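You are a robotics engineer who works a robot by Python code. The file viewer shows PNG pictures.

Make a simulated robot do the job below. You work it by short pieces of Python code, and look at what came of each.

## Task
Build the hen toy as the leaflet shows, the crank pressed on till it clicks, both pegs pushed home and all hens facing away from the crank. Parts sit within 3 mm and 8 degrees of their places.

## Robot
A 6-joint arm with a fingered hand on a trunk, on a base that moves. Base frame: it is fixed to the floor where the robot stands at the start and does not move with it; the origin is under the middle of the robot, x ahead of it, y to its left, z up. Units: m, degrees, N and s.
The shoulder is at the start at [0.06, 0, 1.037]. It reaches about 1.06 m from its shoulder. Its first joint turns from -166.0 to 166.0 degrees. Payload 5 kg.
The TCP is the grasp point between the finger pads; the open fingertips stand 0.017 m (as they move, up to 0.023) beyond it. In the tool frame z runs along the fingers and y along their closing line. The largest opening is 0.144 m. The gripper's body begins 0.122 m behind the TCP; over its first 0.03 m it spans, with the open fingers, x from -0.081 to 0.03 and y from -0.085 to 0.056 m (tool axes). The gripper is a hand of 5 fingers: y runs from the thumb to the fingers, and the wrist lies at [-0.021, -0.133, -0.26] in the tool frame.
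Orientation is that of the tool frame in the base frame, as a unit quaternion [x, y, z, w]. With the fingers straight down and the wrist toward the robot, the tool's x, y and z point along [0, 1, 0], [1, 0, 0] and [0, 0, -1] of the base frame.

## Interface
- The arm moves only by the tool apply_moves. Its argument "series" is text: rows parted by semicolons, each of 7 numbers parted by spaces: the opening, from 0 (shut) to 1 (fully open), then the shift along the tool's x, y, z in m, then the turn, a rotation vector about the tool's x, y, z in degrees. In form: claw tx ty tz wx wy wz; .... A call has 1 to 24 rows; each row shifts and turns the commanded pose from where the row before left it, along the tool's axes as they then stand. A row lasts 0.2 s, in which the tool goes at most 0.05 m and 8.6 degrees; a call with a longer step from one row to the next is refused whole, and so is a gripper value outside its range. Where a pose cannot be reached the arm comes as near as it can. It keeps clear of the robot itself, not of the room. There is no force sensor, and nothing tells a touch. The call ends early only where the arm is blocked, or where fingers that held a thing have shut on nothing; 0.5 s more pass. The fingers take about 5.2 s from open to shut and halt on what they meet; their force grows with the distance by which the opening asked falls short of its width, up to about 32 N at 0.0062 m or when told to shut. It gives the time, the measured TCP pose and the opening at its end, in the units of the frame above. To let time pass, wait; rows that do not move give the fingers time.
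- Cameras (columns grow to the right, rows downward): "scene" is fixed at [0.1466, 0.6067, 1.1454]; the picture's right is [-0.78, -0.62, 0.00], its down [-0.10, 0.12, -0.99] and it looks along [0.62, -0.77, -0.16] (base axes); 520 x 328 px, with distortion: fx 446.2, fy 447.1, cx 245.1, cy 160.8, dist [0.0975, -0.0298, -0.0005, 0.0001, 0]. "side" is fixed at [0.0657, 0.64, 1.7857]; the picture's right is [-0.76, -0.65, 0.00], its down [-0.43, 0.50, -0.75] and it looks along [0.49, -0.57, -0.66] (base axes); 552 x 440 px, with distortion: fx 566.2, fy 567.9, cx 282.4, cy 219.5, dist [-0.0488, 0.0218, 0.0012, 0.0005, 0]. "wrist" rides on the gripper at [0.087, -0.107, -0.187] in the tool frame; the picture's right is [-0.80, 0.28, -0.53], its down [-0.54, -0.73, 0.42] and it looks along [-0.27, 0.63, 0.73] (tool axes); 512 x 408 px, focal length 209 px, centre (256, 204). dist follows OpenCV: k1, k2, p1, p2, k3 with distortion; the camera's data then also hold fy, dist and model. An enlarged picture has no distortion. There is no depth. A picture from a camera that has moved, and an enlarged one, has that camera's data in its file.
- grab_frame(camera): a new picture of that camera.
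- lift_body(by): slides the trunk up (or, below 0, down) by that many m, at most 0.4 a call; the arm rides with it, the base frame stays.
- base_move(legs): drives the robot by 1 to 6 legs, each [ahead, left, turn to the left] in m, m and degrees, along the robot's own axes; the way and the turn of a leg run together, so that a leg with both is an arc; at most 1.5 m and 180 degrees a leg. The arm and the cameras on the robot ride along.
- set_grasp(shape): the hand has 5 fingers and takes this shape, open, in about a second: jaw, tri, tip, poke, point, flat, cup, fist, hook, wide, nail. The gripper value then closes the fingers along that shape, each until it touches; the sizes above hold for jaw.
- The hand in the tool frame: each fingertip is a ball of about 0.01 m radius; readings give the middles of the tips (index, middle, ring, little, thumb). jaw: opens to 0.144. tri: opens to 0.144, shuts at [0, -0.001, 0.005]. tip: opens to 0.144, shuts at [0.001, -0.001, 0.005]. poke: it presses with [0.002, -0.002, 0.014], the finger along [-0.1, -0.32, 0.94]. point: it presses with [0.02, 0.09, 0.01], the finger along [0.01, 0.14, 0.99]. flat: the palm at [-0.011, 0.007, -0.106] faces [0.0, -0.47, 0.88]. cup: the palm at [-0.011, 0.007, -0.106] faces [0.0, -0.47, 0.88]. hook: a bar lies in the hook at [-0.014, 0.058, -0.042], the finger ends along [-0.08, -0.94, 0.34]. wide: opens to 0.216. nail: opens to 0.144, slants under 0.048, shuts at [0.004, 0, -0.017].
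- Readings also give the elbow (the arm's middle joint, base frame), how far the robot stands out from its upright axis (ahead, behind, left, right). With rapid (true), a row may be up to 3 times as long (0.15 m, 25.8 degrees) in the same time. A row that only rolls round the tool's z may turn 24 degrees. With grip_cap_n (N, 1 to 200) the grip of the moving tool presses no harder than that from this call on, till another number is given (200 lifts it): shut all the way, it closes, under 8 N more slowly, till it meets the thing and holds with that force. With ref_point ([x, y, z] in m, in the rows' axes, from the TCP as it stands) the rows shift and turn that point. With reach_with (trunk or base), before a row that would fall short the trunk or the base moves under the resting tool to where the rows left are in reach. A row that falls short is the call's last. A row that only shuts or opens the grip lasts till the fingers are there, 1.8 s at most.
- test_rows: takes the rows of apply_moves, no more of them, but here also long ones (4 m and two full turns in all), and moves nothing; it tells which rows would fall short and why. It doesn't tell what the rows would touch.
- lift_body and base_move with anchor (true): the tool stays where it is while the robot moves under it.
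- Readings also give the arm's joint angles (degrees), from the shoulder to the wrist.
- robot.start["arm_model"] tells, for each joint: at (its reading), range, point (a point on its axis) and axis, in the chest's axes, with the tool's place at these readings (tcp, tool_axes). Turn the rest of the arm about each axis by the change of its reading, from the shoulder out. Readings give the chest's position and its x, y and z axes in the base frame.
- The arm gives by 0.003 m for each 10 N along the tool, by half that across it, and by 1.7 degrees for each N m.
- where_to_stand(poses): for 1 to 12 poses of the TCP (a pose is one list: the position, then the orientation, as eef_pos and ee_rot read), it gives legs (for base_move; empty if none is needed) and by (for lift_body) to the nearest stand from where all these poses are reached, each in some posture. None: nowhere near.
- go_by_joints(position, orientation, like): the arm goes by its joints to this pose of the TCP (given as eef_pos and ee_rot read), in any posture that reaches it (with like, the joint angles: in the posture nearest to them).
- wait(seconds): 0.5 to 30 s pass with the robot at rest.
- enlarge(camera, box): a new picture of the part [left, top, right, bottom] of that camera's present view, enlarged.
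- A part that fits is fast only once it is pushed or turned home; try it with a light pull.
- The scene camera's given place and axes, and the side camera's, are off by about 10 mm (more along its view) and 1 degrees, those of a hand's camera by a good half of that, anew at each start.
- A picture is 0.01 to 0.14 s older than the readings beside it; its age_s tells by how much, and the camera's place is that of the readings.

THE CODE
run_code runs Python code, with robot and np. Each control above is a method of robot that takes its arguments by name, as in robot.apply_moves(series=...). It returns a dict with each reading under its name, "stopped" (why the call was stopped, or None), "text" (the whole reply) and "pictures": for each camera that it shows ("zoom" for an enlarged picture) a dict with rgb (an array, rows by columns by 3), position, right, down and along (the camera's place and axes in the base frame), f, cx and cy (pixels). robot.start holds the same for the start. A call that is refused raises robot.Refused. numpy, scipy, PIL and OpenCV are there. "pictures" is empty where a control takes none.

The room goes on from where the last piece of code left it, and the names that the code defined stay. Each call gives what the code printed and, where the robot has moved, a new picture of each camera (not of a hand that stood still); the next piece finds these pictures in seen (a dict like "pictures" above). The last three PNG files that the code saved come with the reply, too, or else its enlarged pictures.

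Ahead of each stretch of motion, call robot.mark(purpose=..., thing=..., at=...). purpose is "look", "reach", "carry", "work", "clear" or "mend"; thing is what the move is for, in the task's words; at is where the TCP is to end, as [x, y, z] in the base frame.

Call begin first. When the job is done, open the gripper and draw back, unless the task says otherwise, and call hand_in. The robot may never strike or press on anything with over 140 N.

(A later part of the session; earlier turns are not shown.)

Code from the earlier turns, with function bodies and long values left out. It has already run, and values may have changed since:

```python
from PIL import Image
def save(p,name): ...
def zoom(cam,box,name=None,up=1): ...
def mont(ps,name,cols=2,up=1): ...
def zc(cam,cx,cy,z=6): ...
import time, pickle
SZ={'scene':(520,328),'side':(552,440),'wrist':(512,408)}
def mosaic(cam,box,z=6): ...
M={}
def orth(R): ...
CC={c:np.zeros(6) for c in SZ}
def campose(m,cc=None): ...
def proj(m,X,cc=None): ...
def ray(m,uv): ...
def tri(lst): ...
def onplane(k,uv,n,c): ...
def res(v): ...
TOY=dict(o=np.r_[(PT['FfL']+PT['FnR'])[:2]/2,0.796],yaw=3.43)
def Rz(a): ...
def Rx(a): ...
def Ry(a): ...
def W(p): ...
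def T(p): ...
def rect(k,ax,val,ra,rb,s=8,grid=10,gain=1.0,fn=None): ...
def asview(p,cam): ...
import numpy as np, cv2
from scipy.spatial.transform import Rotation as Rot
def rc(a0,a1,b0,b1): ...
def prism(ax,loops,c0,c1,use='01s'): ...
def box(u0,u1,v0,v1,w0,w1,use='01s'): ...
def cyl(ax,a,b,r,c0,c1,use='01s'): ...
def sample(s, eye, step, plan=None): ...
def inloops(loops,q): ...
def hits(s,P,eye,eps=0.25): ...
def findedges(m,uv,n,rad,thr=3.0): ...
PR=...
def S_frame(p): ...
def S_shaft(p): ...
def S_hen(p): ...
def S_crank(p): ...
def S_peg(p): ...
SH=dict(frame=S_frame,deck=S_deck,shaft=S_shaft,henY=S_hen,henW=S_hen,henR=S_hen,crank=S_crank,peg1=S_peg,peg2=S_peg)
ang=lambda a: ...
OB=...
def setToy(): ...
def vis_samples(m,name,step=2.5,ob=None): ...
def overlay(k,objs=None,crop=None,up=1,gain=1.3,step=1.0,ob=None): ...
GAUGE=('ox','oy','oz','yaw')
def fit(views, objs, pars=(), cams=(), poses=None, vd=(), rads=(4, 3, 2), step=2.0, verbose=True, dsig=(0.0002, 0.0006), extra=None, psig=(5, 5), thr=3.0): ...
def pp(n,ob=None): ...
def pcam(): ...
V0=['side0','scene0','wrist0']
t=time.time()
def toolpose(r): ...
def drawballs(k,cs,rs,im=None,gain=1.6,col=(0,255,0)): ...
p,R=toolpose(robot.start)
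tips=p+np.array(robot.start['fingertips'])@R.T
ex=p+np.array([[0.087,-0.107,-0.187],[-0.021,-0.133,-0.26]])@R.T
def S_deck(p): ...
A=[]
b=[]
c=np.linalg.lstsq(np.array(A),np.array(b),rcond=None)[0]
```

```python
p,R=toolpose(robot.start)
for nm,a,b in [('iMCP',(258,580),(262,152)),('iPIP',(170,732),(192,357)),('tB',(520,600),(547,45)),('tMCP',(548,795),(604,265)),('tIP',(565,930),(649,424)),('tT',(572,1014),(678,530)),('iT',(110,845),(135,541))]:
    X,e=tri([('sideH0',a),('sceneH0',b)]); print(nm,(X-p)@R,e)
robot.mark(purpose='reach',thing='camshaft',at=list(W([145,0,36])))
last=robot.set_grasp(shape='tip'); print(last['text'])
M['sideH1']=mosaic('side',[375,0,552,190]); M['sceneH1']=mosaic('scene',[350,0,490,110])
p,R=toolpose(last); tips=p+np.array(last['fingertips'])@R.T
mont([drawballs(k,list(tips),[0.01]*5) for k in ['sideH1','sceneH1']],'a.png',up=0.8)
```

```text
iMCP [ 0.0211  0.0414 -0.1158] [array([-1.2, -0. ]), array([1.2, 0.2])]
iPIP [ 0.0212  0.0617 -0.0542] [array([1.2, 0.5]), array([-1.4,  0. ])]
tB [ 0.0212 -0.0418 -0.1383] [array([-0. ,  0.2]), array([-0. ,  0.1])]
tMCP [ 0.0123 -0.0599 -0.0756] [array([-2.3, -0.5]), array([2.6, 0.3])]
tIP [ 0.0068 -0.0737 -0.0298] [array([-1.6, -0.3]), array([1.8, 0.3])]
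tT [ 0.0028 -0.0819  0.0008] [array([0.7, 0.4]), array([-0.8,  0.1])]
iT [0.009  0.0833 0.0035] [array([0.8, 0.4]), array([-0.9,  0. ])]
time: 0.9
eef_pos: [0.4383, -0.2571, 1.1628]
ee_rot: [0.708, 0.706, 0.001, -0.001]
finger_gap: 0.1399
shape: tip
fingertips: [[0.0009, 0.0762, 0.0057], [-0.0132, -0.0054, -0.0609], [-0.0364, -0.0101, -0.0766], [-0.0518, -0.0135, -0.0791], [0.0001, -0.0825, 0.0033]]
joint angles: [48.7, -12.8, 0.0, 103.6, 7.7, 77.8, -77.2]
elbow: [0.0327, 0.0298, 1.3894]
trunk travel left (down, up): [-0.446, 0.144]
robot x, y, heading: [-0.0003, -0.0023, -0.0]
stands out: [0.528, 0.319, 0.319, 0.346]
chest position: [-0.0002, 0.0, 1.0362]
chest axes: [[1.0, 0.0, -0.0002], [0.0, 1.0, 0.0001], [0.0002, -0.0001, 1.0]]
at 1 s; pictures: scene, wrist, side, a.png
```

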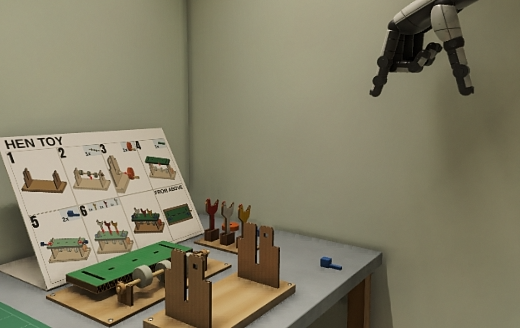

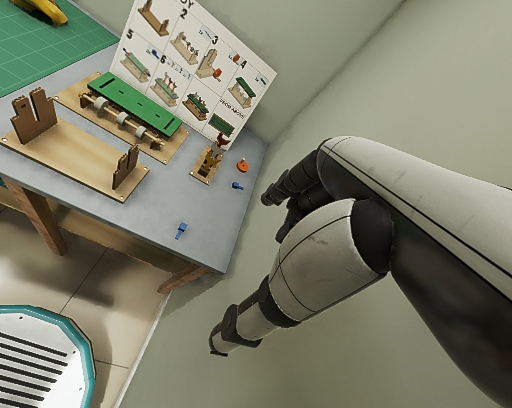

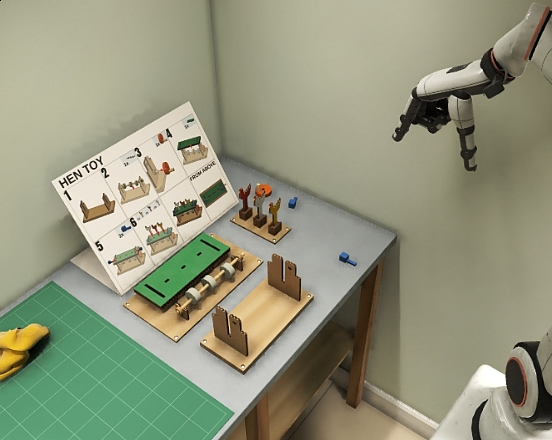

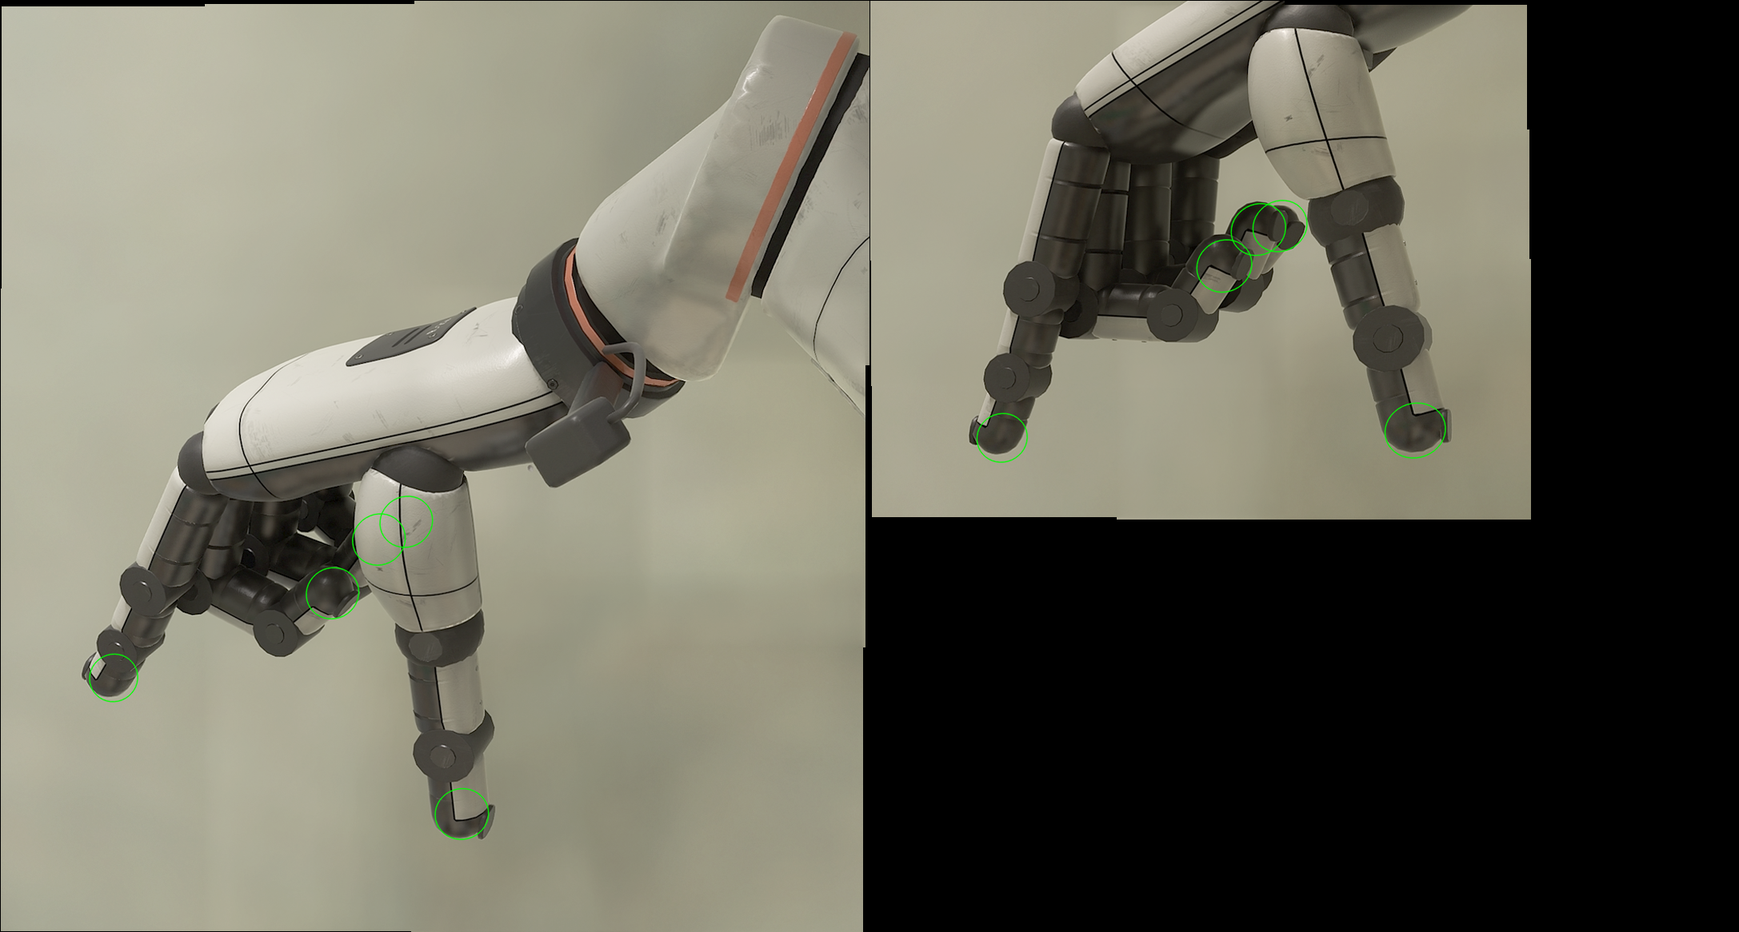

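```python
from scipy.spatial.transform import Slerp
AM=robot.start['arm_model']; JI=[0,1,3,4,5,6]
def fk(q,chest=None):
    chest=np.array(last['chest position']) if chest is None else chest
    R=np.eye(3);t=np.zeros(3);pts=[];axs=[]
    for j in JI:
        pt=np.array(AM['point'][j]);ax=np.array(AM['axis'][j]);ax/=np.linalg.norm(ax)
        pts.append(R@pt+t+chest);axs.append(R@ax)
        Q=Rot.from_rotvec(ax*np.radians(q[j]-AM['at'][j])).as_matrix(); t=t+R@(pt-Q@pt); R=R@Q
    return R@np.array(AM['tcp'])+t+chest,R@orth(np.array(AM['tool_axes']).T),pts,axs
def ik(p,R,q0):
    q=np.array(q0,float)
    for it in range(40):
        a,B,pts,axs=fk(q); e=np.r_[p-a,Rot.from_matrix(R@B.T).as_rotvec()*0.3]
        if np.linalg.norm(e)<1e-5: break
        J=np.array([np.r_[np.cross(x,a-c),x*0.3] for c,x in zip(pts,axs)]).T
        d=np.linalg.solve(J.T@J+1e-5*np.eye(6),J.T@e); d*=min(1,0.3/abs(d).max()); q[JI]+=np.degrees(d)
    return q,np.linalg.norm(e)
RD=np.array([[0,1.,0],[1,0,0],[0,0,-1]]).T   # fingers down, wrist toward the robot (toy axes)
def cur():
    p,R=toolpose(last)
    w=robot.grab_frame(camera='wrist')['pictures']['wrist']; Rc=orth(np.array([w['right'],w['down'],w['along']]).T)
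    R2=Rc@RCAM.T
    return T(p),Rz(-TOY['yaw'])@R2
RCAM=toolpose(robot.start)[1].T@M['wrist0']['R']
def caps(a,b,r0,r1=None,n=None):
    a=np.array(a,float);b=np.array(b,float);r1=r1 or r0;n=n or max(2,int(np.linalg.norm(b-a)/(0.7*min(r0,r1)))+1)
    return [np.r_[a+(b-a)*t,r0+(r1-r0)*t] for t in np.linspace(0,1,n)]
def handsph(gap,shape='tip'):
    yi=gap/2+8.7; yt=-gap/2-10.1; f=gap/140
    S={}
    pip=np.array([9,44+20*f,-54.]); dip=np.array([4,yi+10*(1-f)-6*f,-19.])
    S['itip']=[np.r_[1,yi,5.5,8.8]]; S['index']=caps([2.5,(yi+dip[1])/2,-6],dip,9,11)+caps(dip,pip,11,12)+caps(pip,[17,41,-114],12,14)
    mcp=np.array([10,-38-22*f,-74.]); ip=np.array([5,yt-12*(1-f)+8*f,-28.])
    S['ttip']=[np.r_[0,yt,3.5,10.2]]; S['thumb']=caps([2,(yt+ip[1])/2,-10],ip,10.3,13)+caps(ip,mcp,13,16)+caps(mcp,[15,-42-8*f,-108],16,22)+caps([15,-42-8*f,-108],[17,-42,-136],22,18)
    S['curl']=[]
    for x,dz in [(-13,0),(-37,-8),(-58,-18)]:
        S['curl']+=caps([x-3,42,-112+dz/2],[x,44,-47+dz],12)+caps([x,44,-47+dz],[x,12,-44+dz],11)+caps([x,12,-44+dz],[x,-7,-62+dz],10)
    S['palm']=[]
    for x in (12,-12,-36,-60): S['palm']+=caps([x,32,-122],[x*0.6-10,-60,-172],21,26)
    S['cam']=caps([88,-112,-192],[93,-128,-210],17)+caps([80,-115,-200],[10,-85,-195],10)
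    S['wrist']=caps([-21,-80,-190],[-21,-110,-230],43,50)+[np.r_[-21,-133,-260,68]]
    return S
def sdbox(P,lo,hi):
    d=np.maximum(np.array(lo)-P,P-np.array(hi)); return np.linalg.norm(np.maximum(d,0),axis=1)+np.minimum(d.max(1),0)
def sdsolid(s,P):
    P=P@s['A']
    if s['t']=='c': d2=np.linalg.norm(P[:,:2]-[s['a'],s['b']],axis=1)-s['r']
    else:
        d2=np.full(len(P),1e9)
        for l in s['loops']:
            for i in range(len(l)):
                a,b=l[i],l[(i+1)%len(l)]; t=np.clip((P[:,:2]-a)@(b-a)/((b-a)@(b-a)),0,1); d2=np.minimum(d2,np.linalg.norm(P[:,:2]-a-t[:,None]*(b-a),axis=1))
        d2=np.where(inloops(s['loops'],P[:,:2]),-d2,d2)
    dz=np.maximum(min(s['c0'],s['c1'])-P[:,2],P[:,2]-max(s['c0'],s['c1'])); d=np.c_[d2,dz]
    return np.linalg.norm(np.maximum(d,0),axis=1)+np.minimum(d.max(1),0)
LEAF=prism('v',[[(296,0),(448,267),(480,0)]],-289,135)
def envd(P,skip=()):
    D={'table':sdbox(P,[-111,-440,-60],[500,900,0]),'wallR':P[:,1]+441,'wallB':497-P[:,0],'leaf':sdsolid(LEAF,P)}
    for n,(t,R) in OB.items():
        if n not in skip: D[n]=np.min([sdsolid(s,(P-t)@R) for s in SH[n](PR) if not s.get('ghost')],axis=0)
    return {k:v for k,v in D.items() if k not in skip}
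def clear(p,R,gap,skip=(),q=None,n=4):
    S=handsph(gap); lab=[k for k in S for _ in S[k]]; A=np.array([s for k in S for s in S[k]]); P=p+A[:,:3]@R.T; r=A[:,3]
    if q is not None:
        _,_,pts,axs=fk(q); e=T(pts[2]); w=T(pts[4]); a=Rz(-TOY['yaw'])@axs[4]
        B=np.array(caps(e,w-a*75,70,58)+caps(w-a*75,w-a*20,58,62)); P=np.vstack([P,B[:,:3]]); r=np.r_[r,B[:,3]]; lab+=['arm']*len(B)
    out=[]
    for k,d in envd(P,skip).items(): i=(d-r).argmin(); out.append((round(float(d[i]-r[i]),1),k,lab[i]))
    return sorted(out)[:n]
GMAX=144.
def path(wps,start=None,v=40.,wv=7.5,blend=30.,acc=14.,g=None,nmin=1):
    # wps: list of (p,R or None,gap or None) in the toy frame; corners rounded; rotation spread between the given ones
    p0,R0=start or cur(); P=[p0]+[np.array(w[0],float) for w in wps]; Rs=[R0]+[w[1] for w in wps]; G=[GAP if g is None else g]+[w[2] if len(w)>2 else None for w in wps]
    L=np.r_[0,np.cumsum([max(np.linalg.norm(P[i+1]-P[i]),1e-3) for i in range(len(wps))])]
    if Rs[-1] is None: Rs[-1]=[r for r in Rs if r is not None][-1]
    if G[-1] is None: G[-1]=[x for x in G if x is not None][-1]
    ki=[i for i,r in enumerate(Rs) if r is not None]; sl=Slerp(L[ki],Rot.from_matrix([Rs[i] for i in ki])); gi=[i for i,x in enumerate(G) if x is not None]
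    s=np.linspace(0,L[-1],801); s[-1]=L[-1]; X=np.stack([np.interp(s,L,np.array(P)[:,c]) for c in range(3)],1)
    for i in range(1,len(P)-1):
        b=min(blend[i-1] if isinstance(blend,(list,tuple)) else blend,(L[i]-L[i-1])*(0.5 if i>1 else 0.9),(L[i+1]-L[i])*(0.5 if i<len(P)-2 else 0.9))
        if b<=0: continue
        a=P[i]+(P[i-1]-P[i])*b/(L[i]-L[i-1]); c=P[i]+(P[i+1]-P[i])*b/(L[i+1]-L[i]); m=abs(s-L[i])<b; t=((s[m]-L[i]+b)/(2*b))[:,None]
        X[m]=(1-t)**2*a+2*t*(1-t)*P[i]+t*t*c
    RR=sl(s); ds=np.linalg.norm(np.diff(X,axis=0),axis=1); da=np.degrees((RR[:-1].inv()*RR[1:]).magnitude())
    de=np.maximum(np.maximum(ds,da*v/wv),1e-9); E=np.r_[0,np.cumsum(de)]; Em=(E[1:]+E[:-1])/2
    sp=np.minimum(v,np.sqrt(2*acc*np.minimum(Em,E[-1]-Em))); tt=np.r_[0,np.cumsum(de/sp)]
    n=max(nmin,int(np.ceil(tt[-1]))); sk=np.clip(np.interp(np.linspace(0,tt[-1],n+1),tt,s),0,L[-1])
    return [(np.array([np.interp(x,s,X[:,c]) for c in range(3)]),sl(x).as_matrix(),float(np.interp(x,L[gi],[G[i] for i in gi]))) for x in sk]
def rows(tr):
    out=[]
    for (p,R,_),(p2,R2,g) in zip(tr[:-1],tr[1:]):
        out.append('%.4f %.5f %.5f %.5f %.3f %.3f %.3f'%(np.clip(g/GMAX,0,1),*(R.T@(p2-p)*1e-3),*np.degrees(Rot.from_matrix(R.T@R2).as_rotvec())))
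    return out
def check(tr,skip=(),every=1,test=True):
    q=np.array(last['joint angles'])
    for i,(p,R,g) in enumerate(tr):
        q,e=ik(W(p),Rz(TOY['yaw'])@R,q)
        if i%every==0 or i==len(tr)-1: print(i,np.round(p),round(g),np.round(q[JI]),'IK!' if e>1e-3 else '',clear(p,R,g,skip,q,3))
    if test and len(tr)<=25: print(robot.test_rows(series='; '.join(rows(tr)))['text'])
def brief():
    p,R=cur(); print('t',last['time'],'stopped',last['stopped'],'toy p',np.round(p,2),'rot',np.round(Rot.from_matrix(R@RD.T).as_rotvec(degrees=True),2),'gap',last['finger_gap'],'tips',last['fingertips'][0],last['fingertips'][4],'q',last['joint angles'],'chest',last['chest position'])
LOG=[]
def run(tr,purpose=None,thing=None,hold=0,**kw):
    global last,GAP
    if purpose: robot.mark(purpose=purpose,thing=thing,at=[round(float(x),4) for x in W(tr[-1][0])])
    rs=rows(tr)+['%.4f 0 0 0 0 0 0'%np.clip(tr[-1][2]/GMAX,0,1)]*hold
    for i in range(0,len(rs),24):
        last=robot.apply_moves(series='; '.join(rs[i:i+24]),**kw); LOG.append(last['text'])
        if last['stopped']: print(last['text']); break
    GAP=tr[-1][2]; brief(); p,R=cur(); print('  miss',np.round(p-tr[-1][0],2),np.round(Rot.from_matrix(R@tr[-1][1].T).as_rotvec(degrees=True),2))
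GAP=144.
RS=Ry(-22)@RD; print(RS)
camc=OB['shaft'][0]+[PR['c1u'],-0.5,PR['c1w']]
pg=camc-RS@[0.5,0,4.5]
pre=pg-RS[:,2]*55
tr=path([(pg-RS[:,2]*200+[0,-30,0],RS,52),(pre,RS,46)],blend=110,v=35)
check(tr,every=2); print(clear(pg,RS,46))
```

```text
[[ 0.      0.9272  0.3746]
 [ 1.      0.      0.    ]
 [ 0.      0.3746 -0.9272]]
0 [-196. -319.  362.] 144 [ 49. -13. 104.   8.  78. -77.]  [(38.9, 'wallR', 'palm'), (330.1, 'frame', 'itip'), (338.3, 'peg1', 'itip')]
2 [-178. -300.  352.] 138 [ 45. -14. 107.  10.  73. -74.]  [(56.0, 'wallR', 'arm'), (308.0, 'frame', 'itip'), (326.9, 'peg1', 'itip')]
4 [-137. -255.  330.] 123 [ 37. -16. 113.  15.  62. -67.]  [(91.7, 'wallR', 'arm'), (259.0, 'frame', 'itip'), (299.2, 'henY', 'itip')]
6 [ -95. -209.  308.] 109 [ 29. -17. 118.  19.  49. -60.]  [(128.6, 'wallR', 'arm'), (213.6, 'frame', 'itip'), (261.8, 'henY', 'itip')]
8 [ -52. -163.  285.] 94 [ 20. -15. 121.  24.  37. -53.]  [(166.2, 'wallR', 'arm'), (170.7, 'frame', 'ttip'), (233.3, 'henY', 'itip')]
10 [ -10. -116.  262.] 79 [ 12. -12. 123.  28.  24. -47.]  [(119.4, 'frame', 'ttip'), (205.1, 'wallR', 'arm'), (217.8, 'henY', 'itip')]
12 [ 32. -72. 235.] 64 [  4.  -6. 124.  40.  11. -49.]  [(88.4, 'frame', 'ttip'), (194.3, 'shaft', 'itip'), (207.8, 'table', 'ttip')]
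14 [ 69. -37. 194.] 51 [  -1.    2.  123.  149.    5. -153.]  [(67.1, 'frame', 'ttip'), (146.1, 'shaft', 'itip'), (166.8, 'table', 'ttip')]
16 [100. -14. 140.] 48 [  -4.   11.  121.  180.   12. -185.]  [(75.3, 'frame', 'ttip'), (90.0, 'shaft', 'itip'), (113.4, 'table', 'ttip')]
18 [120.  -3.  93.] 46 [  -5.   19.  118.  181.   19. -189.]  [(42.4, 'shaft', 'itip'), (59.4, 'frame', 'ttip'), (63.8, 'deck', 'itip')]
19 [123.  -1.  86.] 46 [  -6.   20.  118.  181.   20. -190.]  [(35.7, 'shaft', 'itip'), (54.7, 'frame', 'ttip'), (56.3, 'deck', 'itip')]
would fall short: row 15, 16, 17, 18 (row 15: joint 4 at its end (1 is at the shoulder); short by 0.009 m and 0.0 degrees; another posture of the arm reaches the last pose; with reach_with the robot looks for a place from which the rows are in reach)
fingertips at the last pose, as now bent (base frame): [[0.809, 0.085, 0.91], [0.71, 0.065, 0.942], [0.701, 0.04, 0.954], [0.698, 0.025, 0.956], [0.661, 0.075, 0.854]]
[(1.8, 'deck', 'itip'), (3.6, 'frame', 'ttip'), (4.8, 'shaft', 'ttip'), (9.2, 'table', 'ttip')]
at 1 s; pictures: scene, wrist, side
```

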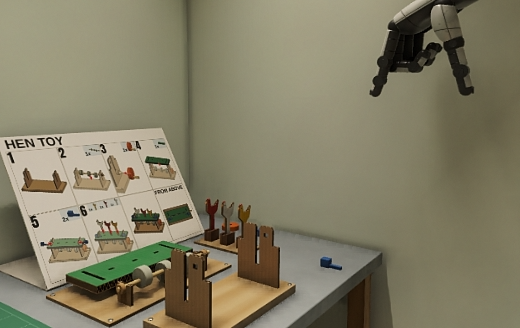

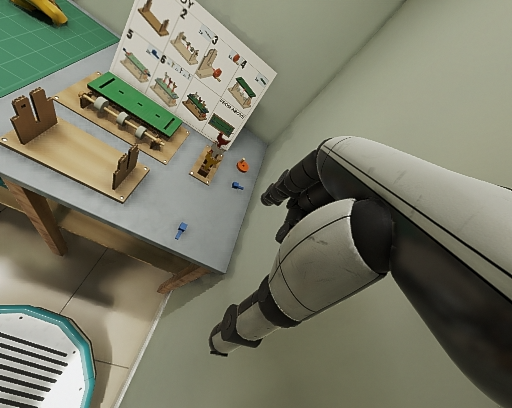

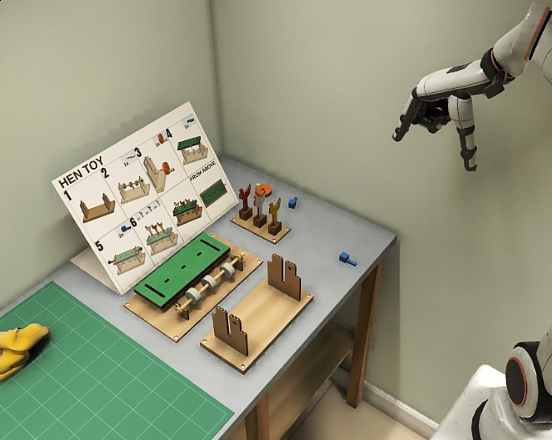

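```python
def clear(p,R,gap,skip=(),q=None,n=4):
    S=handsph(gap); lab=[k for k in S for _ in S[k]]; A=np.array([s for k in S for s in S[k]]); P=p+A[:,:3]@R.T; r=np.minimum(A[:,3],62)
    if q is not None:
        _,_,pts,axs=fk(q); B=np.array(caps(T(pts[3]),T(pts[4]),65,58)); P=np.vstack([P,B[:,:3]]); r=np.r_[r,B[:,3]]; lab+=['arm']*len(B)
    out=[]
    for k,d in envd(P,skip).items(): i=(d-r).argmin(); out.append((round(float(d[i]-r[i]),1),k,lab[i]))
    return sorted(out)[:n]
def bend(p,R,h):
    Rw=Rz(TOY['yaw'])@R; w=W(p)+Rw@[-0.0212,-0.1334,-0.2602]-[0.06,0,h]; r=np.hypot(w[0],w[1]); D=np.linalg.norm(w); a,b=0.356,0.412
    if D>a+b-0.005: return None
    el=np.arctan2(w[2],r)-np.arccos((b*b+D*D-a*a)/(2*b*D))-0.095
    f=np.r_[w[:2]/r*np.cos(el),np.sin(el)]
    return round(float(np.degrees(np.arccos(f@Rw@[0,0.6019,0.7985])))),round(float(D),2)
keys={'shaftpick':(pg,RS),'shaftplace':(pg+[-141,0,18],RS),'crankpick':([275,-364,15],Rz(10)@Rx(-28)@RD),'crankplace':([0,-123,54],Rx(62)@RD),'deckpick':([226,0,30],RD),'deckplace':([0,0,98],RD),
'peg1':([-47,-274,15],Rz(-89)@Rx(-15)@RD),'peg2':([175,-364,15],Rz(18)@Rx(-25)@RD),'pegL':([-18,107,117],Rx(-15)@RD),'pegR':([-18,-107,117],Rz(180)@Rx(-25)@RD),'henR':([244,-251,85],RD),'henY':([147,-251,85],RD),'henplace':([0,0,150],RD)}
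for k,(p,R) in keys.items(): print(k,[bend(np.array(p,float),R,h) for h in (1.18,1.036,0.94,0.86,0.78,0.7)])
ck=OB['crank'][0]
for a in (20,25,30,35):
  for phi in (-10,0,10,20,30,40):
    R=Rz(phi)@Rx(-a)@RD; p=ck+[0,0,10]-R@[0.5,0,4.5]; print(a,phi,clear(p,R,60,('crank','table'),n=3),bend(p,R,0.86))
  for psi in (0,15,30):
    R=Ry(psi)@Rx(90-a)@RD; p=np.array([0,-133,52])-R@[0.5,0,4.5]; print('   place',a,psi,clear(p,R,60,('crank',),n=4),bend(p,R,0.86))
```

```text
shaftpick [(36, 0.5), (22, 0.48), (10, 0.49), (2, 0.51), (12, 0.54), (23, 0.58)]
shaftplace [(50, 0.37), (28, 0.34), (12, 0.36), (3, 0.39), (14, 0.43), (25, 0.48)]
crankpick [(15, 0.74), (24, 0.73), (33, 0.74), (44, 0.75), None, None]
crankplace [(69, 0.58), (70, 0.54), (72, 0.53), (75, 0.54), (78, 0.56), (81, 0.59)]
deckpick [(11, 0.66), (23, 0.65), (33, 0.67), (43, 0.69), (55, 0.72), (71, 0.76)]
deckplace [(6, 0.43), (15, 0.44), (29, 0.48), (40, 0.52), (51, 0.57), (62, 0.63)]
peg1 [(55, 0.57), (64, 0.57), (72, 0.58), (80, 0.6), (88, 0.64), (96, 0.68)]
peg2 [(10, 0.65), (17, 0.64), (25, 0.65), (34, 0.67), (44, 0.7), (57, 0.74)]
pegL [(27, 0.45), (35, 0.47), (45, 0.51), (54, 0.55), (63, 0.6), (73, 0.65)]
pegR [(102, 0.69), (115, 0.7), (127, 0.73), (140, 0.76), None, None]
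henR [(28, 0.71), (40, 0.72), (51, 0.74), None, None, None]
henY [(18, 0.62), (30, 0.63), (40, 0.65), (50, 0.68), (62, 0.72), (79, 0.76)]
henplace [(2, 0.43), (22, 0.46), (36, 0.5), (47, 0.55), (58, 0.61), (70, 0.67)]
20 -10 [(10.6, 'henR', 'thumb'), (26.4, 'wallR', 'curl'), (27.9, 'leaf', 'index')] None
20 0 [(18.9, 'henR', 'thumb'), (26.3, 'leaf', 'index'), (28.3, 'henW', 'thumb')] None
20 10 [(24.3, 'leaf', 'index'), (29.6, 'henR', 'thumb'), (31.1, 'henW', 'thumb')] None
20 20 [(22.1, 'leaf', 'index'), (31.3, 'henR', 'palm'), (35.3, 'wallR', 'wrist')] None
20 30 [(9.1, 'wallR', 'wrist'), (20.7, 'leaf', 'index'), (25.7, 'henR', 'palm')] None
20 40 [(-16.9, 'wallR', 'wrist'), (20.3, 'henR', 'palm'), (23.6, 'leaf', 'index')] None
   place 20 0 [(-9.9, 'wallR', 'wrist'), (8.8, 'table', 'curl'), (21.5, 'peg1', 'palm'), (27.9, 'frame', 'itip')] (81, 0.55)
   place 20 15 [(-9.9, 'wallR', 'wrist'), (-1.5, 'table', 'curl'), (19.5, 'frame', 'itip'), (25.8, 'peg1', 'palm')] (79, 0.58)
   place 20 30 [(-9.9, 'wallR', 'wrist'), (-9.0, 'table', 'curl'), (10.5, 'frame', 'itip'), (27.5, 'peg1', 'palm')] (82, 0.6)
25 -10 [(1.1, 'henR', 'thumb'), (19.3, 'leaf', 'index'), (26.4, 'henW', 'thumb')] None
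25 0 [(9.9, 'henR', 'thumb'), (19.6, 'leaf', 'index'), (21.3, 'henW', 'thumb')] None
25 10 [(19.2, 'leaf', 'index'), (21.1, 'henR', 'thumb'), (21.9, 'henW', 'thumb')] (48, 0.76)
25 20 [(18.3, 'leaf', 'index'), (20.5, 'henR', 'palm'), (26.8, 'henW', 'thumb')] (50, 0.76)
25 30 [(15.2, 'henR', 'palm'), (18.4, 'leaf', 'index'), (28.2, 'wallR', 'wrist')] None
25 40 [(-0.0, 'wallR', 'wrist'), (9.5, 'henR', 'palm'), (22.4, 'leaf', 'index')] None
   place 25 0 [(-2.8, 'wallR', 'wrist'), (16.1, 'table', 'curl'), (27.9, 'frame', 'itip'), (34.0, 'peg1', 'palm')] (78, 0.55)
   place 25 15 [(-2.8, 'wallR', 'wrist'), (5.8, 'table', 'curl'), (19.4, 'frame', 'itip'), (37.1, 'peg1', 'curl')] (78, 0.58)
   place 25 30 [(-2.8, 'wallR', 'wrist'), (-2.5, 'table', 'curl'), (10.4, 'frame', 'itip'), (36.8, 'peg1', 'curl')] (81, 0.61)
30 -10 [(-7.4, 'henR', 'thumb'), (11.2, 'leaf', 'index'), (24.4, 'henW', 'thumb')] None
30 0 [(-0.3, 'henR', 'thumb'), (13.2, 'leaf', 'index'), (16.0, 'henW', 'thumb')] (46, 0.76)
30 10 [(12.1, 'henW', 'thumb'), (13.2, 'henR', 'thumb'), (14.4, 'leaf', 'index')] (41, 0.75)
30 20 [(10.1, 'henR', 'palm'), (14.8, 'leaf', 'index'), (16.1, 'henW', 'thumb')] (41, 0.74)
30 30 [(4.9, 'henR', 'palm'), (16.3, 'leaf', 'index'), (26.1, 'henW', 'thumb')] (45, 0.75)
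30 40 [(-1.4, 'henR', 'palm'), (16.3, 'wallR', 'wrist'), (21.3, 'leaf', 'index')] (53, 0.76)
   place 30 0 [(6.2, 'wallR', 'wrist'), (23.6, 'table', 'curl'), (27.9, 'frame', 'itip'), (42.0, 'peg1', 'curl')] (75, 0.55)
   place 30 15 [(6.2, 'wallR', 'wrist'), (13.2, 'table', 'curl'), (19.3, 'frame', 'itip'), (42.0, 'peg1', 'curl')] (76, 0.58)
   place 30 30 [(4.2, 'table', 'curl'), (6.2, 'wallR', 'wrist'), (10.4, 'frame', 'itip'), (42.7, 'peg1', 'curl')] (81, 0.62)
35 -10 [(-16.1, 'henR', 'thumb'), (3.7, 'leaf', 'index'), (24.1, 'henW', 'thumb')] None
35 0 [(-8.7, 'henR', 'thumb'), (7.3, 'leaf', 'index'), (12.8, 'henW', 'thumb')] (42, 0.75)
35 10 [(3.7, 'henW', 'thumb'), (4.9, 'henR', 'palm'), (9.8, 'leaf', 'index')] (35, 0.73)
35 20 [(-0.8, 'henR', 'palm'), (4.3, 'henW', 'thumb'), (11.5, 'leaf', 'index')] (33, 0.73)
35 30 [(-6.3, 'henR', 'palm'), (14.4, 'leaf', 'index'), (15.1, 'henW', 'thumb')] (36, 0.73)
35 40 [(-11.9, 'henR', 'palm'), (15.7, 'henW', 'palm'), (20.2, 'leaf', 'index')] (43, 0.74)
   place 35 0 [(17.0, 'wallR', 'wrist'), (27.9, 'frame', 'itip'), (31.2, 'table', 'curl'), (47.0, 'peg1', 'curl')] (72, 0.55)
   place 35 15 [(17.0, 'wallR', 'wrist'), (19.2, 'frame', 'itip'), (20.8, 'table', 'curl'), (48.3, 'peg1', 'curl')] (74, 0.59)
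   place 35 30 [(10.3, 'frame', 'itip'), (11.0, 'table', 'curl'), (17.0, 'wallR', 'wrist'), (49.9, 'peg1', 'curl')] (81, 0.63)
at 1 s; pictures: none, as the robot has not moved
```

```python
p0,R0=cur(); mid=np.array([-25,-135,270.]); Rm=Slerp([0,1],Rot.from_matrix([R0,RS]))(0.55).as_matrix()
tr=path([(mid,Rm,85)],v=30); check(tr,every=3)
run(tr,'reach','camshaft')
last=robot.lift_body(by=-0.34,anchor=True); print(last['text']); brief()
```

```text
0 [-196. -319.  362.] 144 [ 49. -13. 104.   8.  78. -77.]  [(38.9, 'wallR', 'palm'), (330.1, 'frame', 'itip'), (338.3, 'peg1', 'itip')]
3 [-158. -278.  341.] 131 [ 41. -15. 109.  12.  68. -70.]  [(80.0, 'wallR', 'palm'), (283.5, 'frame', 'itip'), (315.1, 'peg1', 'itip')]
6 [-101. -217.  311.] 111 [ 30. -16. 116.  17.  52. -59.]  [(142.1, 'wallR', 'palm'), (219.4, 'frame', 'itip'), (265.6, 'henY', 'itip')]
9 [ -44. -155.  280.] 92 [ 18. -14. 120.  20.  36. -48.]  [(161.2, 'frame', 'ttip'), (204.0, 'wallR', 'palm'), (226.4, 'henY', 'itip')]
11 [ -25. -135.  270.] 85 [ 14. -12. 121.  21.  31. -45.]  [(137.5, 'frame', 'ttip'), (218.5, 'henY', 'itip'), (224.4, 'wallR', 'palm')]
every row is in reach
fingertips at the last pose, as now bent (base frame): [[0.673, -0.06, 1.082], [0.581, -0.077, 1.13], [0.573, -0.101, 1.144], [0.57, -0.116, 1.146], [0.517, -0.066, 1.051]]
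t 4.3 stopped None toy p [ -25.08 -134.52  271.96] rot [  0.01 -12.21  -1.65] gap 0.0868 tips [0.0005, 0.0521, 0.0062] [0.0003, -0.0528, 0.0055] q [14.4, -12.3, 0.0, 120.5, 20.6, 30.8, -44.3] chest [0.0001, 0.0003, 1.0362]
  miss [-0.08  0.48  1.96] [-0.04 -0.09 -0.06]
time: 9.8
eef_pos: [0.598, -0.0625, 1.0735]
ee_rot: [0.692, 0.714, 0.075, 0.073]
finger_gap: 0.0869
shape: tip
fingertips: [[0.0005, 0.0521, 0.0062], [-0.0132, -0.0049, -0.0669], [-0.0348, -0.0097, -0.0791], [-0.0526, -0.0118, -0.0878], [0.0003, -0.0528, 0.0055]]
joint angles: [14.4, -0.8, 0.0, 59.6, -12.9, 87.6, -39.9]
elbow: [0.095, -0.0082, 1.0538]
trunk travel left (down, up): [-0.106, 0.484]
robot x, y, heading: [-0.0003, -0.0023, -0.0]
stands out: [0.667, 0.319, 0.319, 0.319]
chest position: [0.0011, -0.0004, 0.6999]
chest axes: [[1.0, 0.0, -0.0006], [0.0, 1.0, -0.0002], [0.0006, 0.0002, 1.0]]
t 9.8 stopped None toy p [ -25.07 -134.42  272.36] rot [ -0.03 -12.2   -1.64] gap 0.0869 tips [0.0005, 0.0521, 0.0062] [0.0003, -0.0528, 0.0055] q [14.4, -0.8, 0.0, 59.6, -12.9, 87.6, -39.9] chest [0.0011, -0.0004, 0.6999]
at 10 s; pictures: scene, wrist, side
```

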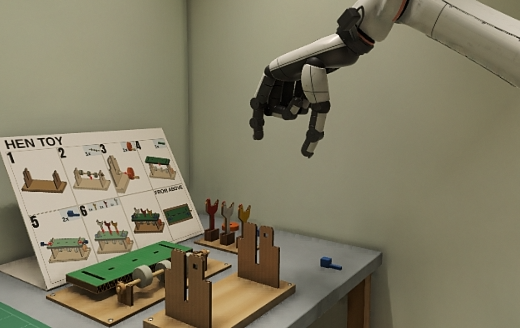

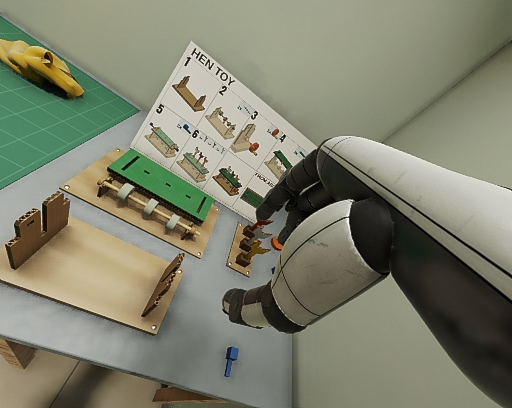

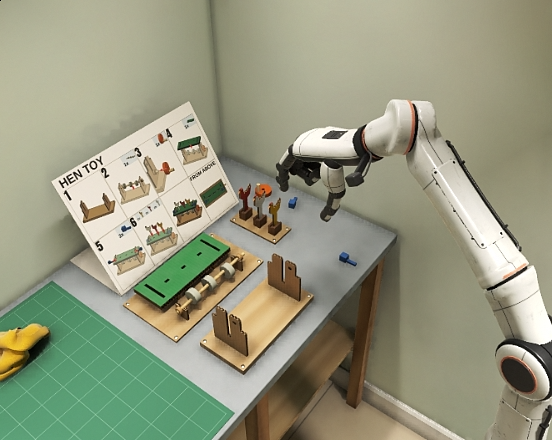

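```python
def handmask(m,grow=1.5):
    p,R=cur(); S=handsph(last['finger_gap']*1e3); A=np.array([s for k in S if not(m['cam']=='wrist' and k in('cam','wrist')) and not(k=='curl' and last['shape']=='jaw') for s in S[k]])
    if last['shape'] in('jaw','tri'):
        for t in np.array(last['fingertips'][:4])*1e3: A=np.vstack([A,caps(t,[t[0],t[1]*0.4+40,-54],11,13),caps([t[0],t[1]*0.4+40,-54],[t[0],42,-112],13)])
    mk=np.zeros(m['rgb'].shape[:2],np.uint8); cp,cR=campose(m); th=np.linspace(0,2*np.pi,24)[:,None]
    for c,r in zip(W(p+A[:,:3]@R.T),(A[:,3]+grow)*1e-3):
        d=c-cp; L=np.linalg.norm(d); d=d/L
        if L<r*1.05: continue
        a=np.cross(d,[0.1,0.2,1]);a/=np.linalg.norm(a);b=np.cross(d,a); X=c-d*r*r/L+r*np.sqrt(1-r*r/L/L)*(np.cos(th)*a+np.sin(th)*b)
        if ((X-cp)@cR[:,2]).min()<0.004: continue
        cv2.fillConvexPoly(mk,proj(m,X).clip(-20000,20000).astype(np.int32),1)
    m['mask']=mk
def snap(name,cam,box=None,pts=None,z=6,pad=5):
    if box is None:
        g=asview(robot.grab_frame(camera=cam)['pictures'][cam],cam); uv=proj(g,W(pts)); Wd,H=SZ[cam]
        lo=uv.min(0)-pad;hi=uv.max(0)+pad; c=(lo+hi)/2; h=np.maximum((hi-lo)/2,np.array([Wd,H])/z/2-0.5)
        box=[max(0,c[0]-h[0]),max(0,c[1]-h[1]),min(Wd,c[0]+h[0]),min(H,c[1]+h[1])]
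    m=mosaic(cam,box,z); m['OB']=OB; m['read']={k:v for k,v in last.items() if k!='pictures'}; handmask(m); M[name]=m; return name
snap('wrist1','wrist',[0,140,300,385]); snap('sceneH2','scene',[240,0,440,165]); snap('sideH2','side',[270,90,450,230])
tr=path([(pg-RS[:,2]*150+[0,-10,0],RS,50),(pre,RS,46)],blend=80,v=30); check(tr,every=2)
run(tr,'reach','camshaft')
snap('wrist2','wrist',[0,60,330,408],z=4); snap('sceneH3','scene',pts=[pre+[-50,0,-20],pre+[50,0,40]]); snap('sideH3','side',pts=[pre+[-50,0,-20],pre+[50,0,40]])
mont([overlay('wrist1',up=900),overlay('wrist2',up=900)],'a.png')
```

```text
0 [ -25. -134.  272.] 85 [ 14.  -1.  60. -13.  87. -40.]  [(139.5, 'frame', 'ttip'), (220.6, 'henY', 'itip'), (225.1, 'wallR', 'palm')]
2 [  -9. -117.  259.] 80 [ 11.  -2.  65. -12.  81. -36.]  [(117.3, 'frame', 'ttip'), (212.8, 'henY', 'itip'), (231.8, 'shaft', 'itip')]
4 [ 24. -81. 230.] 70 [  5.  -4.  72. -11.  69. -28.]  [(82.9, 'frame', 'ttip'), (190.2, 'shaft', 'itip'), (203.4, 'table', 'ttip')]
6 [ 56. -45. 199.] 59 [  0.  -4.  78. -12.  57. -19.]  [(66.0, 'frame', 'ttip'), (153.0, 'shaft', 'itip'), (172.7, 'table', 'ttip')]
8 [ 87. -19. 160.] 50 [ -3.  -3.  85. -12.  45. -12.]  [(69.1, 'frame', 'ttip'), (112.0, 'shaft', 'itip'), (133.1, 'table', 'ttip')]
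10 [112.  -4. 111.] 47 [ -5.   0.  88. -13.  38.  -6.]  [(60.3, 'shaft', 'itip'), (72.5, 'frame', 'curl'), (83.3, 'deck', 'itip')]
12 [123.  -1.  86.] 46 [ -6.   1.  90. -13.  34.  -4.]  [(35.7, 'shaft', 'itip'), (54.7, 'frame', 'ttip'), (56.3, 'deck', 'itip')]
every row is in reach
fingertips at the last pose, as now bent (base frame): [[0.787, 0.083, 0.9], [0.708, 0.065, 0.946], [0.701, 0.042, 0.956], [0.696, 0.025, 0.963], [0.69, 0.077, 0.862]]
t 12.7 stopped None toy p [121.16  -0.38  84.06] rot [  0.13 -21.87   0.35] gap 0.0449 tips [0.0, 0.0332, 0.0061] [0.0005, -0.0342, 0.0038] q [-5.5, 1.5, 0.0, 90.3, -11.8, 34.0, -5.1] chest [0.0013, -0.0001, 0.7]
  miss [-1.46  0.62 -1.99] [0.06 0.13 0.37]
at 13 s; pictures: scene, wrist, side, a.png
```

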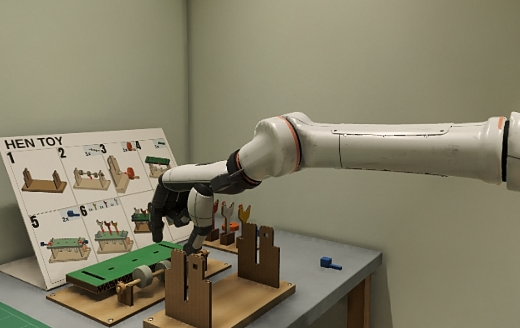

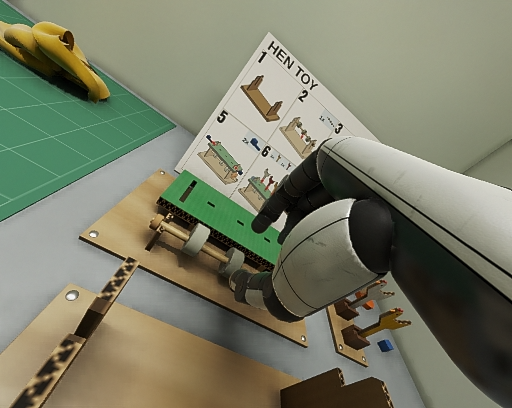

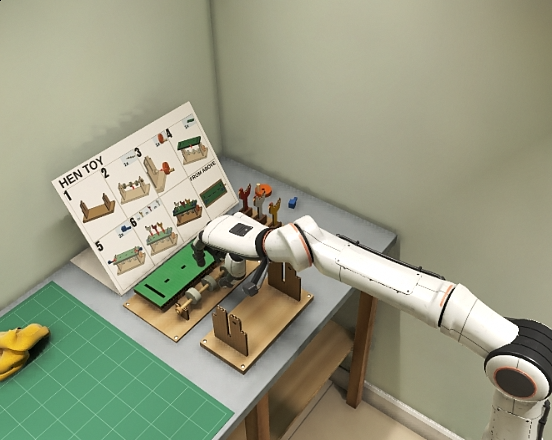

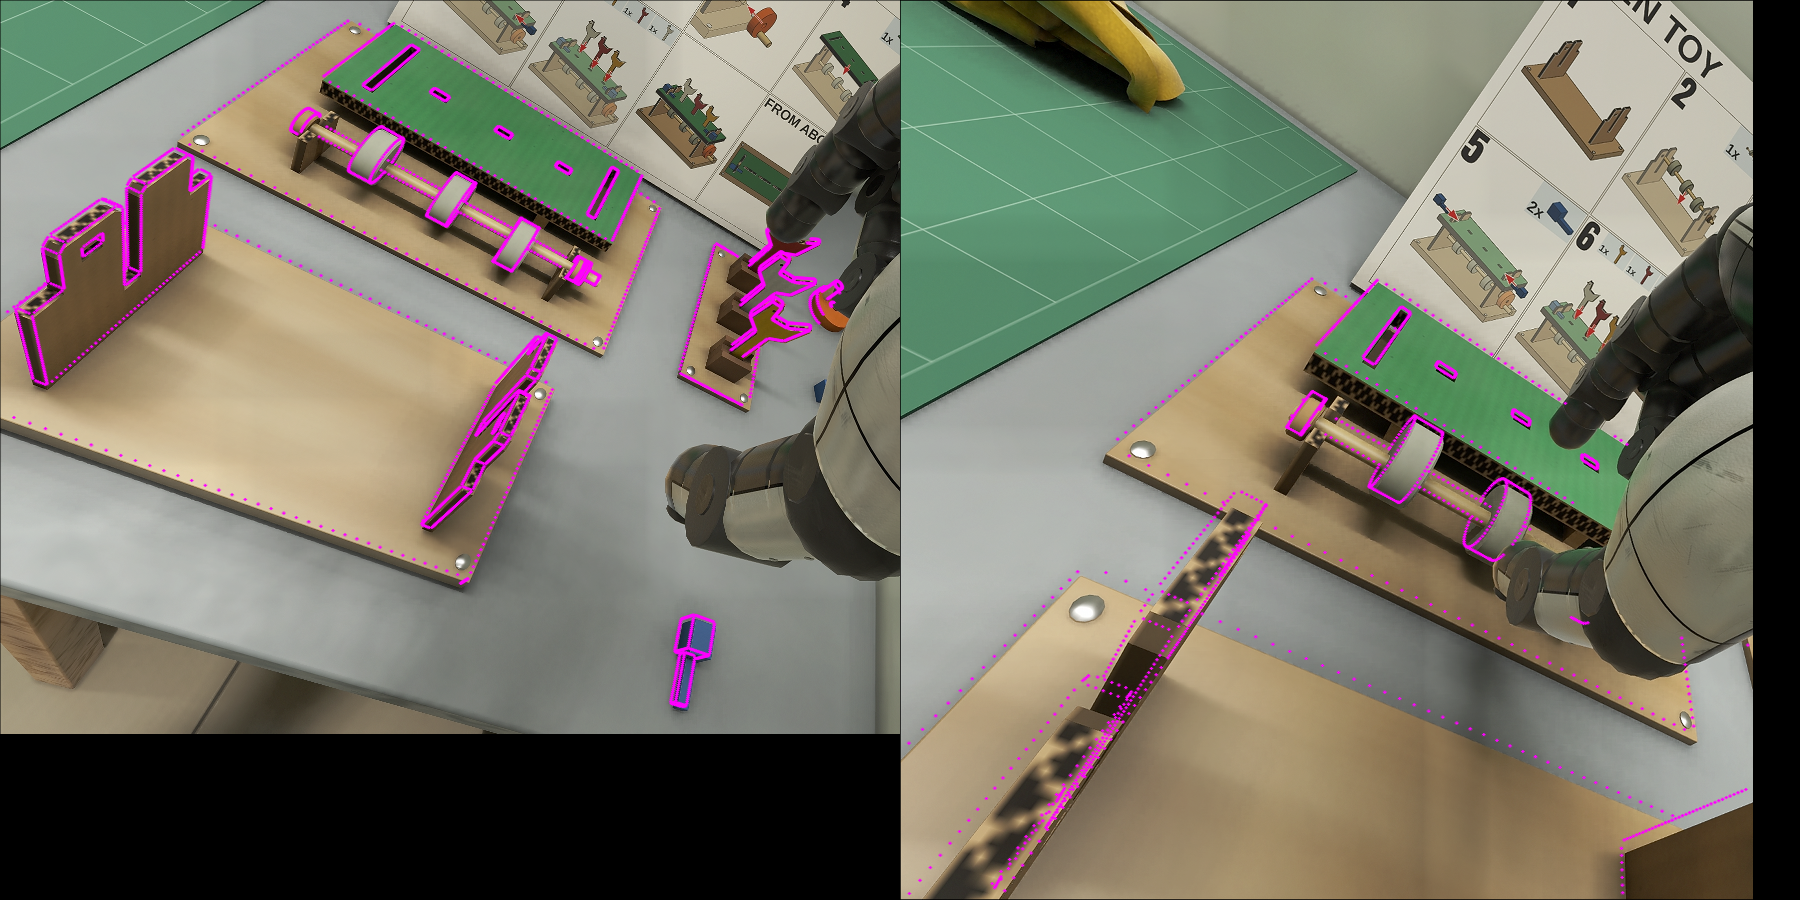

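```python
for k in ['wrist1','wrist2']:
    M[k]['dsig']=(0.03,0.05); M[k]['d']=np.zeros(6)
    fit([k],['deck','shaft','frame'],vd=[k],rads=(10,8,6,4,3,2),thr=6); print(k,np.round(M[k]['d'][:3]*1e3,2),np.round(np.degrees(M[k]['d'][3:]),3))
mont([overlay('wrist1',up=900),overlay('wrist2',up=900)],'a.png')
def tipview(k,rd,j,up=4,h=50):
    p,R=toolpose(rd); c=p+R@np.array(rd['fingertips'][j]); m=M[k]; uv=proj(m,c); x,y=int(uv[0])-h,int(uv[1])-h
    A=np.array([[up,0,-x*up],[0,up,-y*up]],float)
    m2=dict(m,rgb=cv2.warpAffine(m['rgb'],A,(2*h*up,2*h*up),flags=cv2.INTER_CUBIC),f=m['f']*up,cx=(m['cx']-x)*up,cy=(m['cy']-y)*up); M['_t']=m2
    return drawballs('_t',[c],[0.0087 if j==0 else 0.0101],gain=2)
mont([tipview(k,M[k]['read'],j) for j in (0,4) for k in ['sceneH2','sideH2','sceneH3','sideH3']]+[tipview(k,M[k]['read'],j,2,100) for j in (0,4) for k in ['wrist1','wrist2']],'b.png',cols=4)
Image.fromarray(drawballs('sideH2',[toolpose(M['sideH2']['read'])[0]+toolpose(M['sideH2']['read'])[1]@np.array([-0.0212,-0.1334,-0.2602])]*2,[0.05,0.06])).save('c.png')
```

```text
wrist1/deck n350 0.11  wrist1/shaft n469 0.24  wrist1/frame n1159 0.17
wrist1 [2.33 0.81 0.38] [0.094 0.092 0.01 ]
wrist2/deck n216 0.13  wrist2/shaft n236 0.26  wrist2/frame n404 0.29
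wrist2 [3.59 1.59 0.04] [ 0.043  0.035 -0.059]
at 13 s; pictures: a.png, b.png, c.png
```

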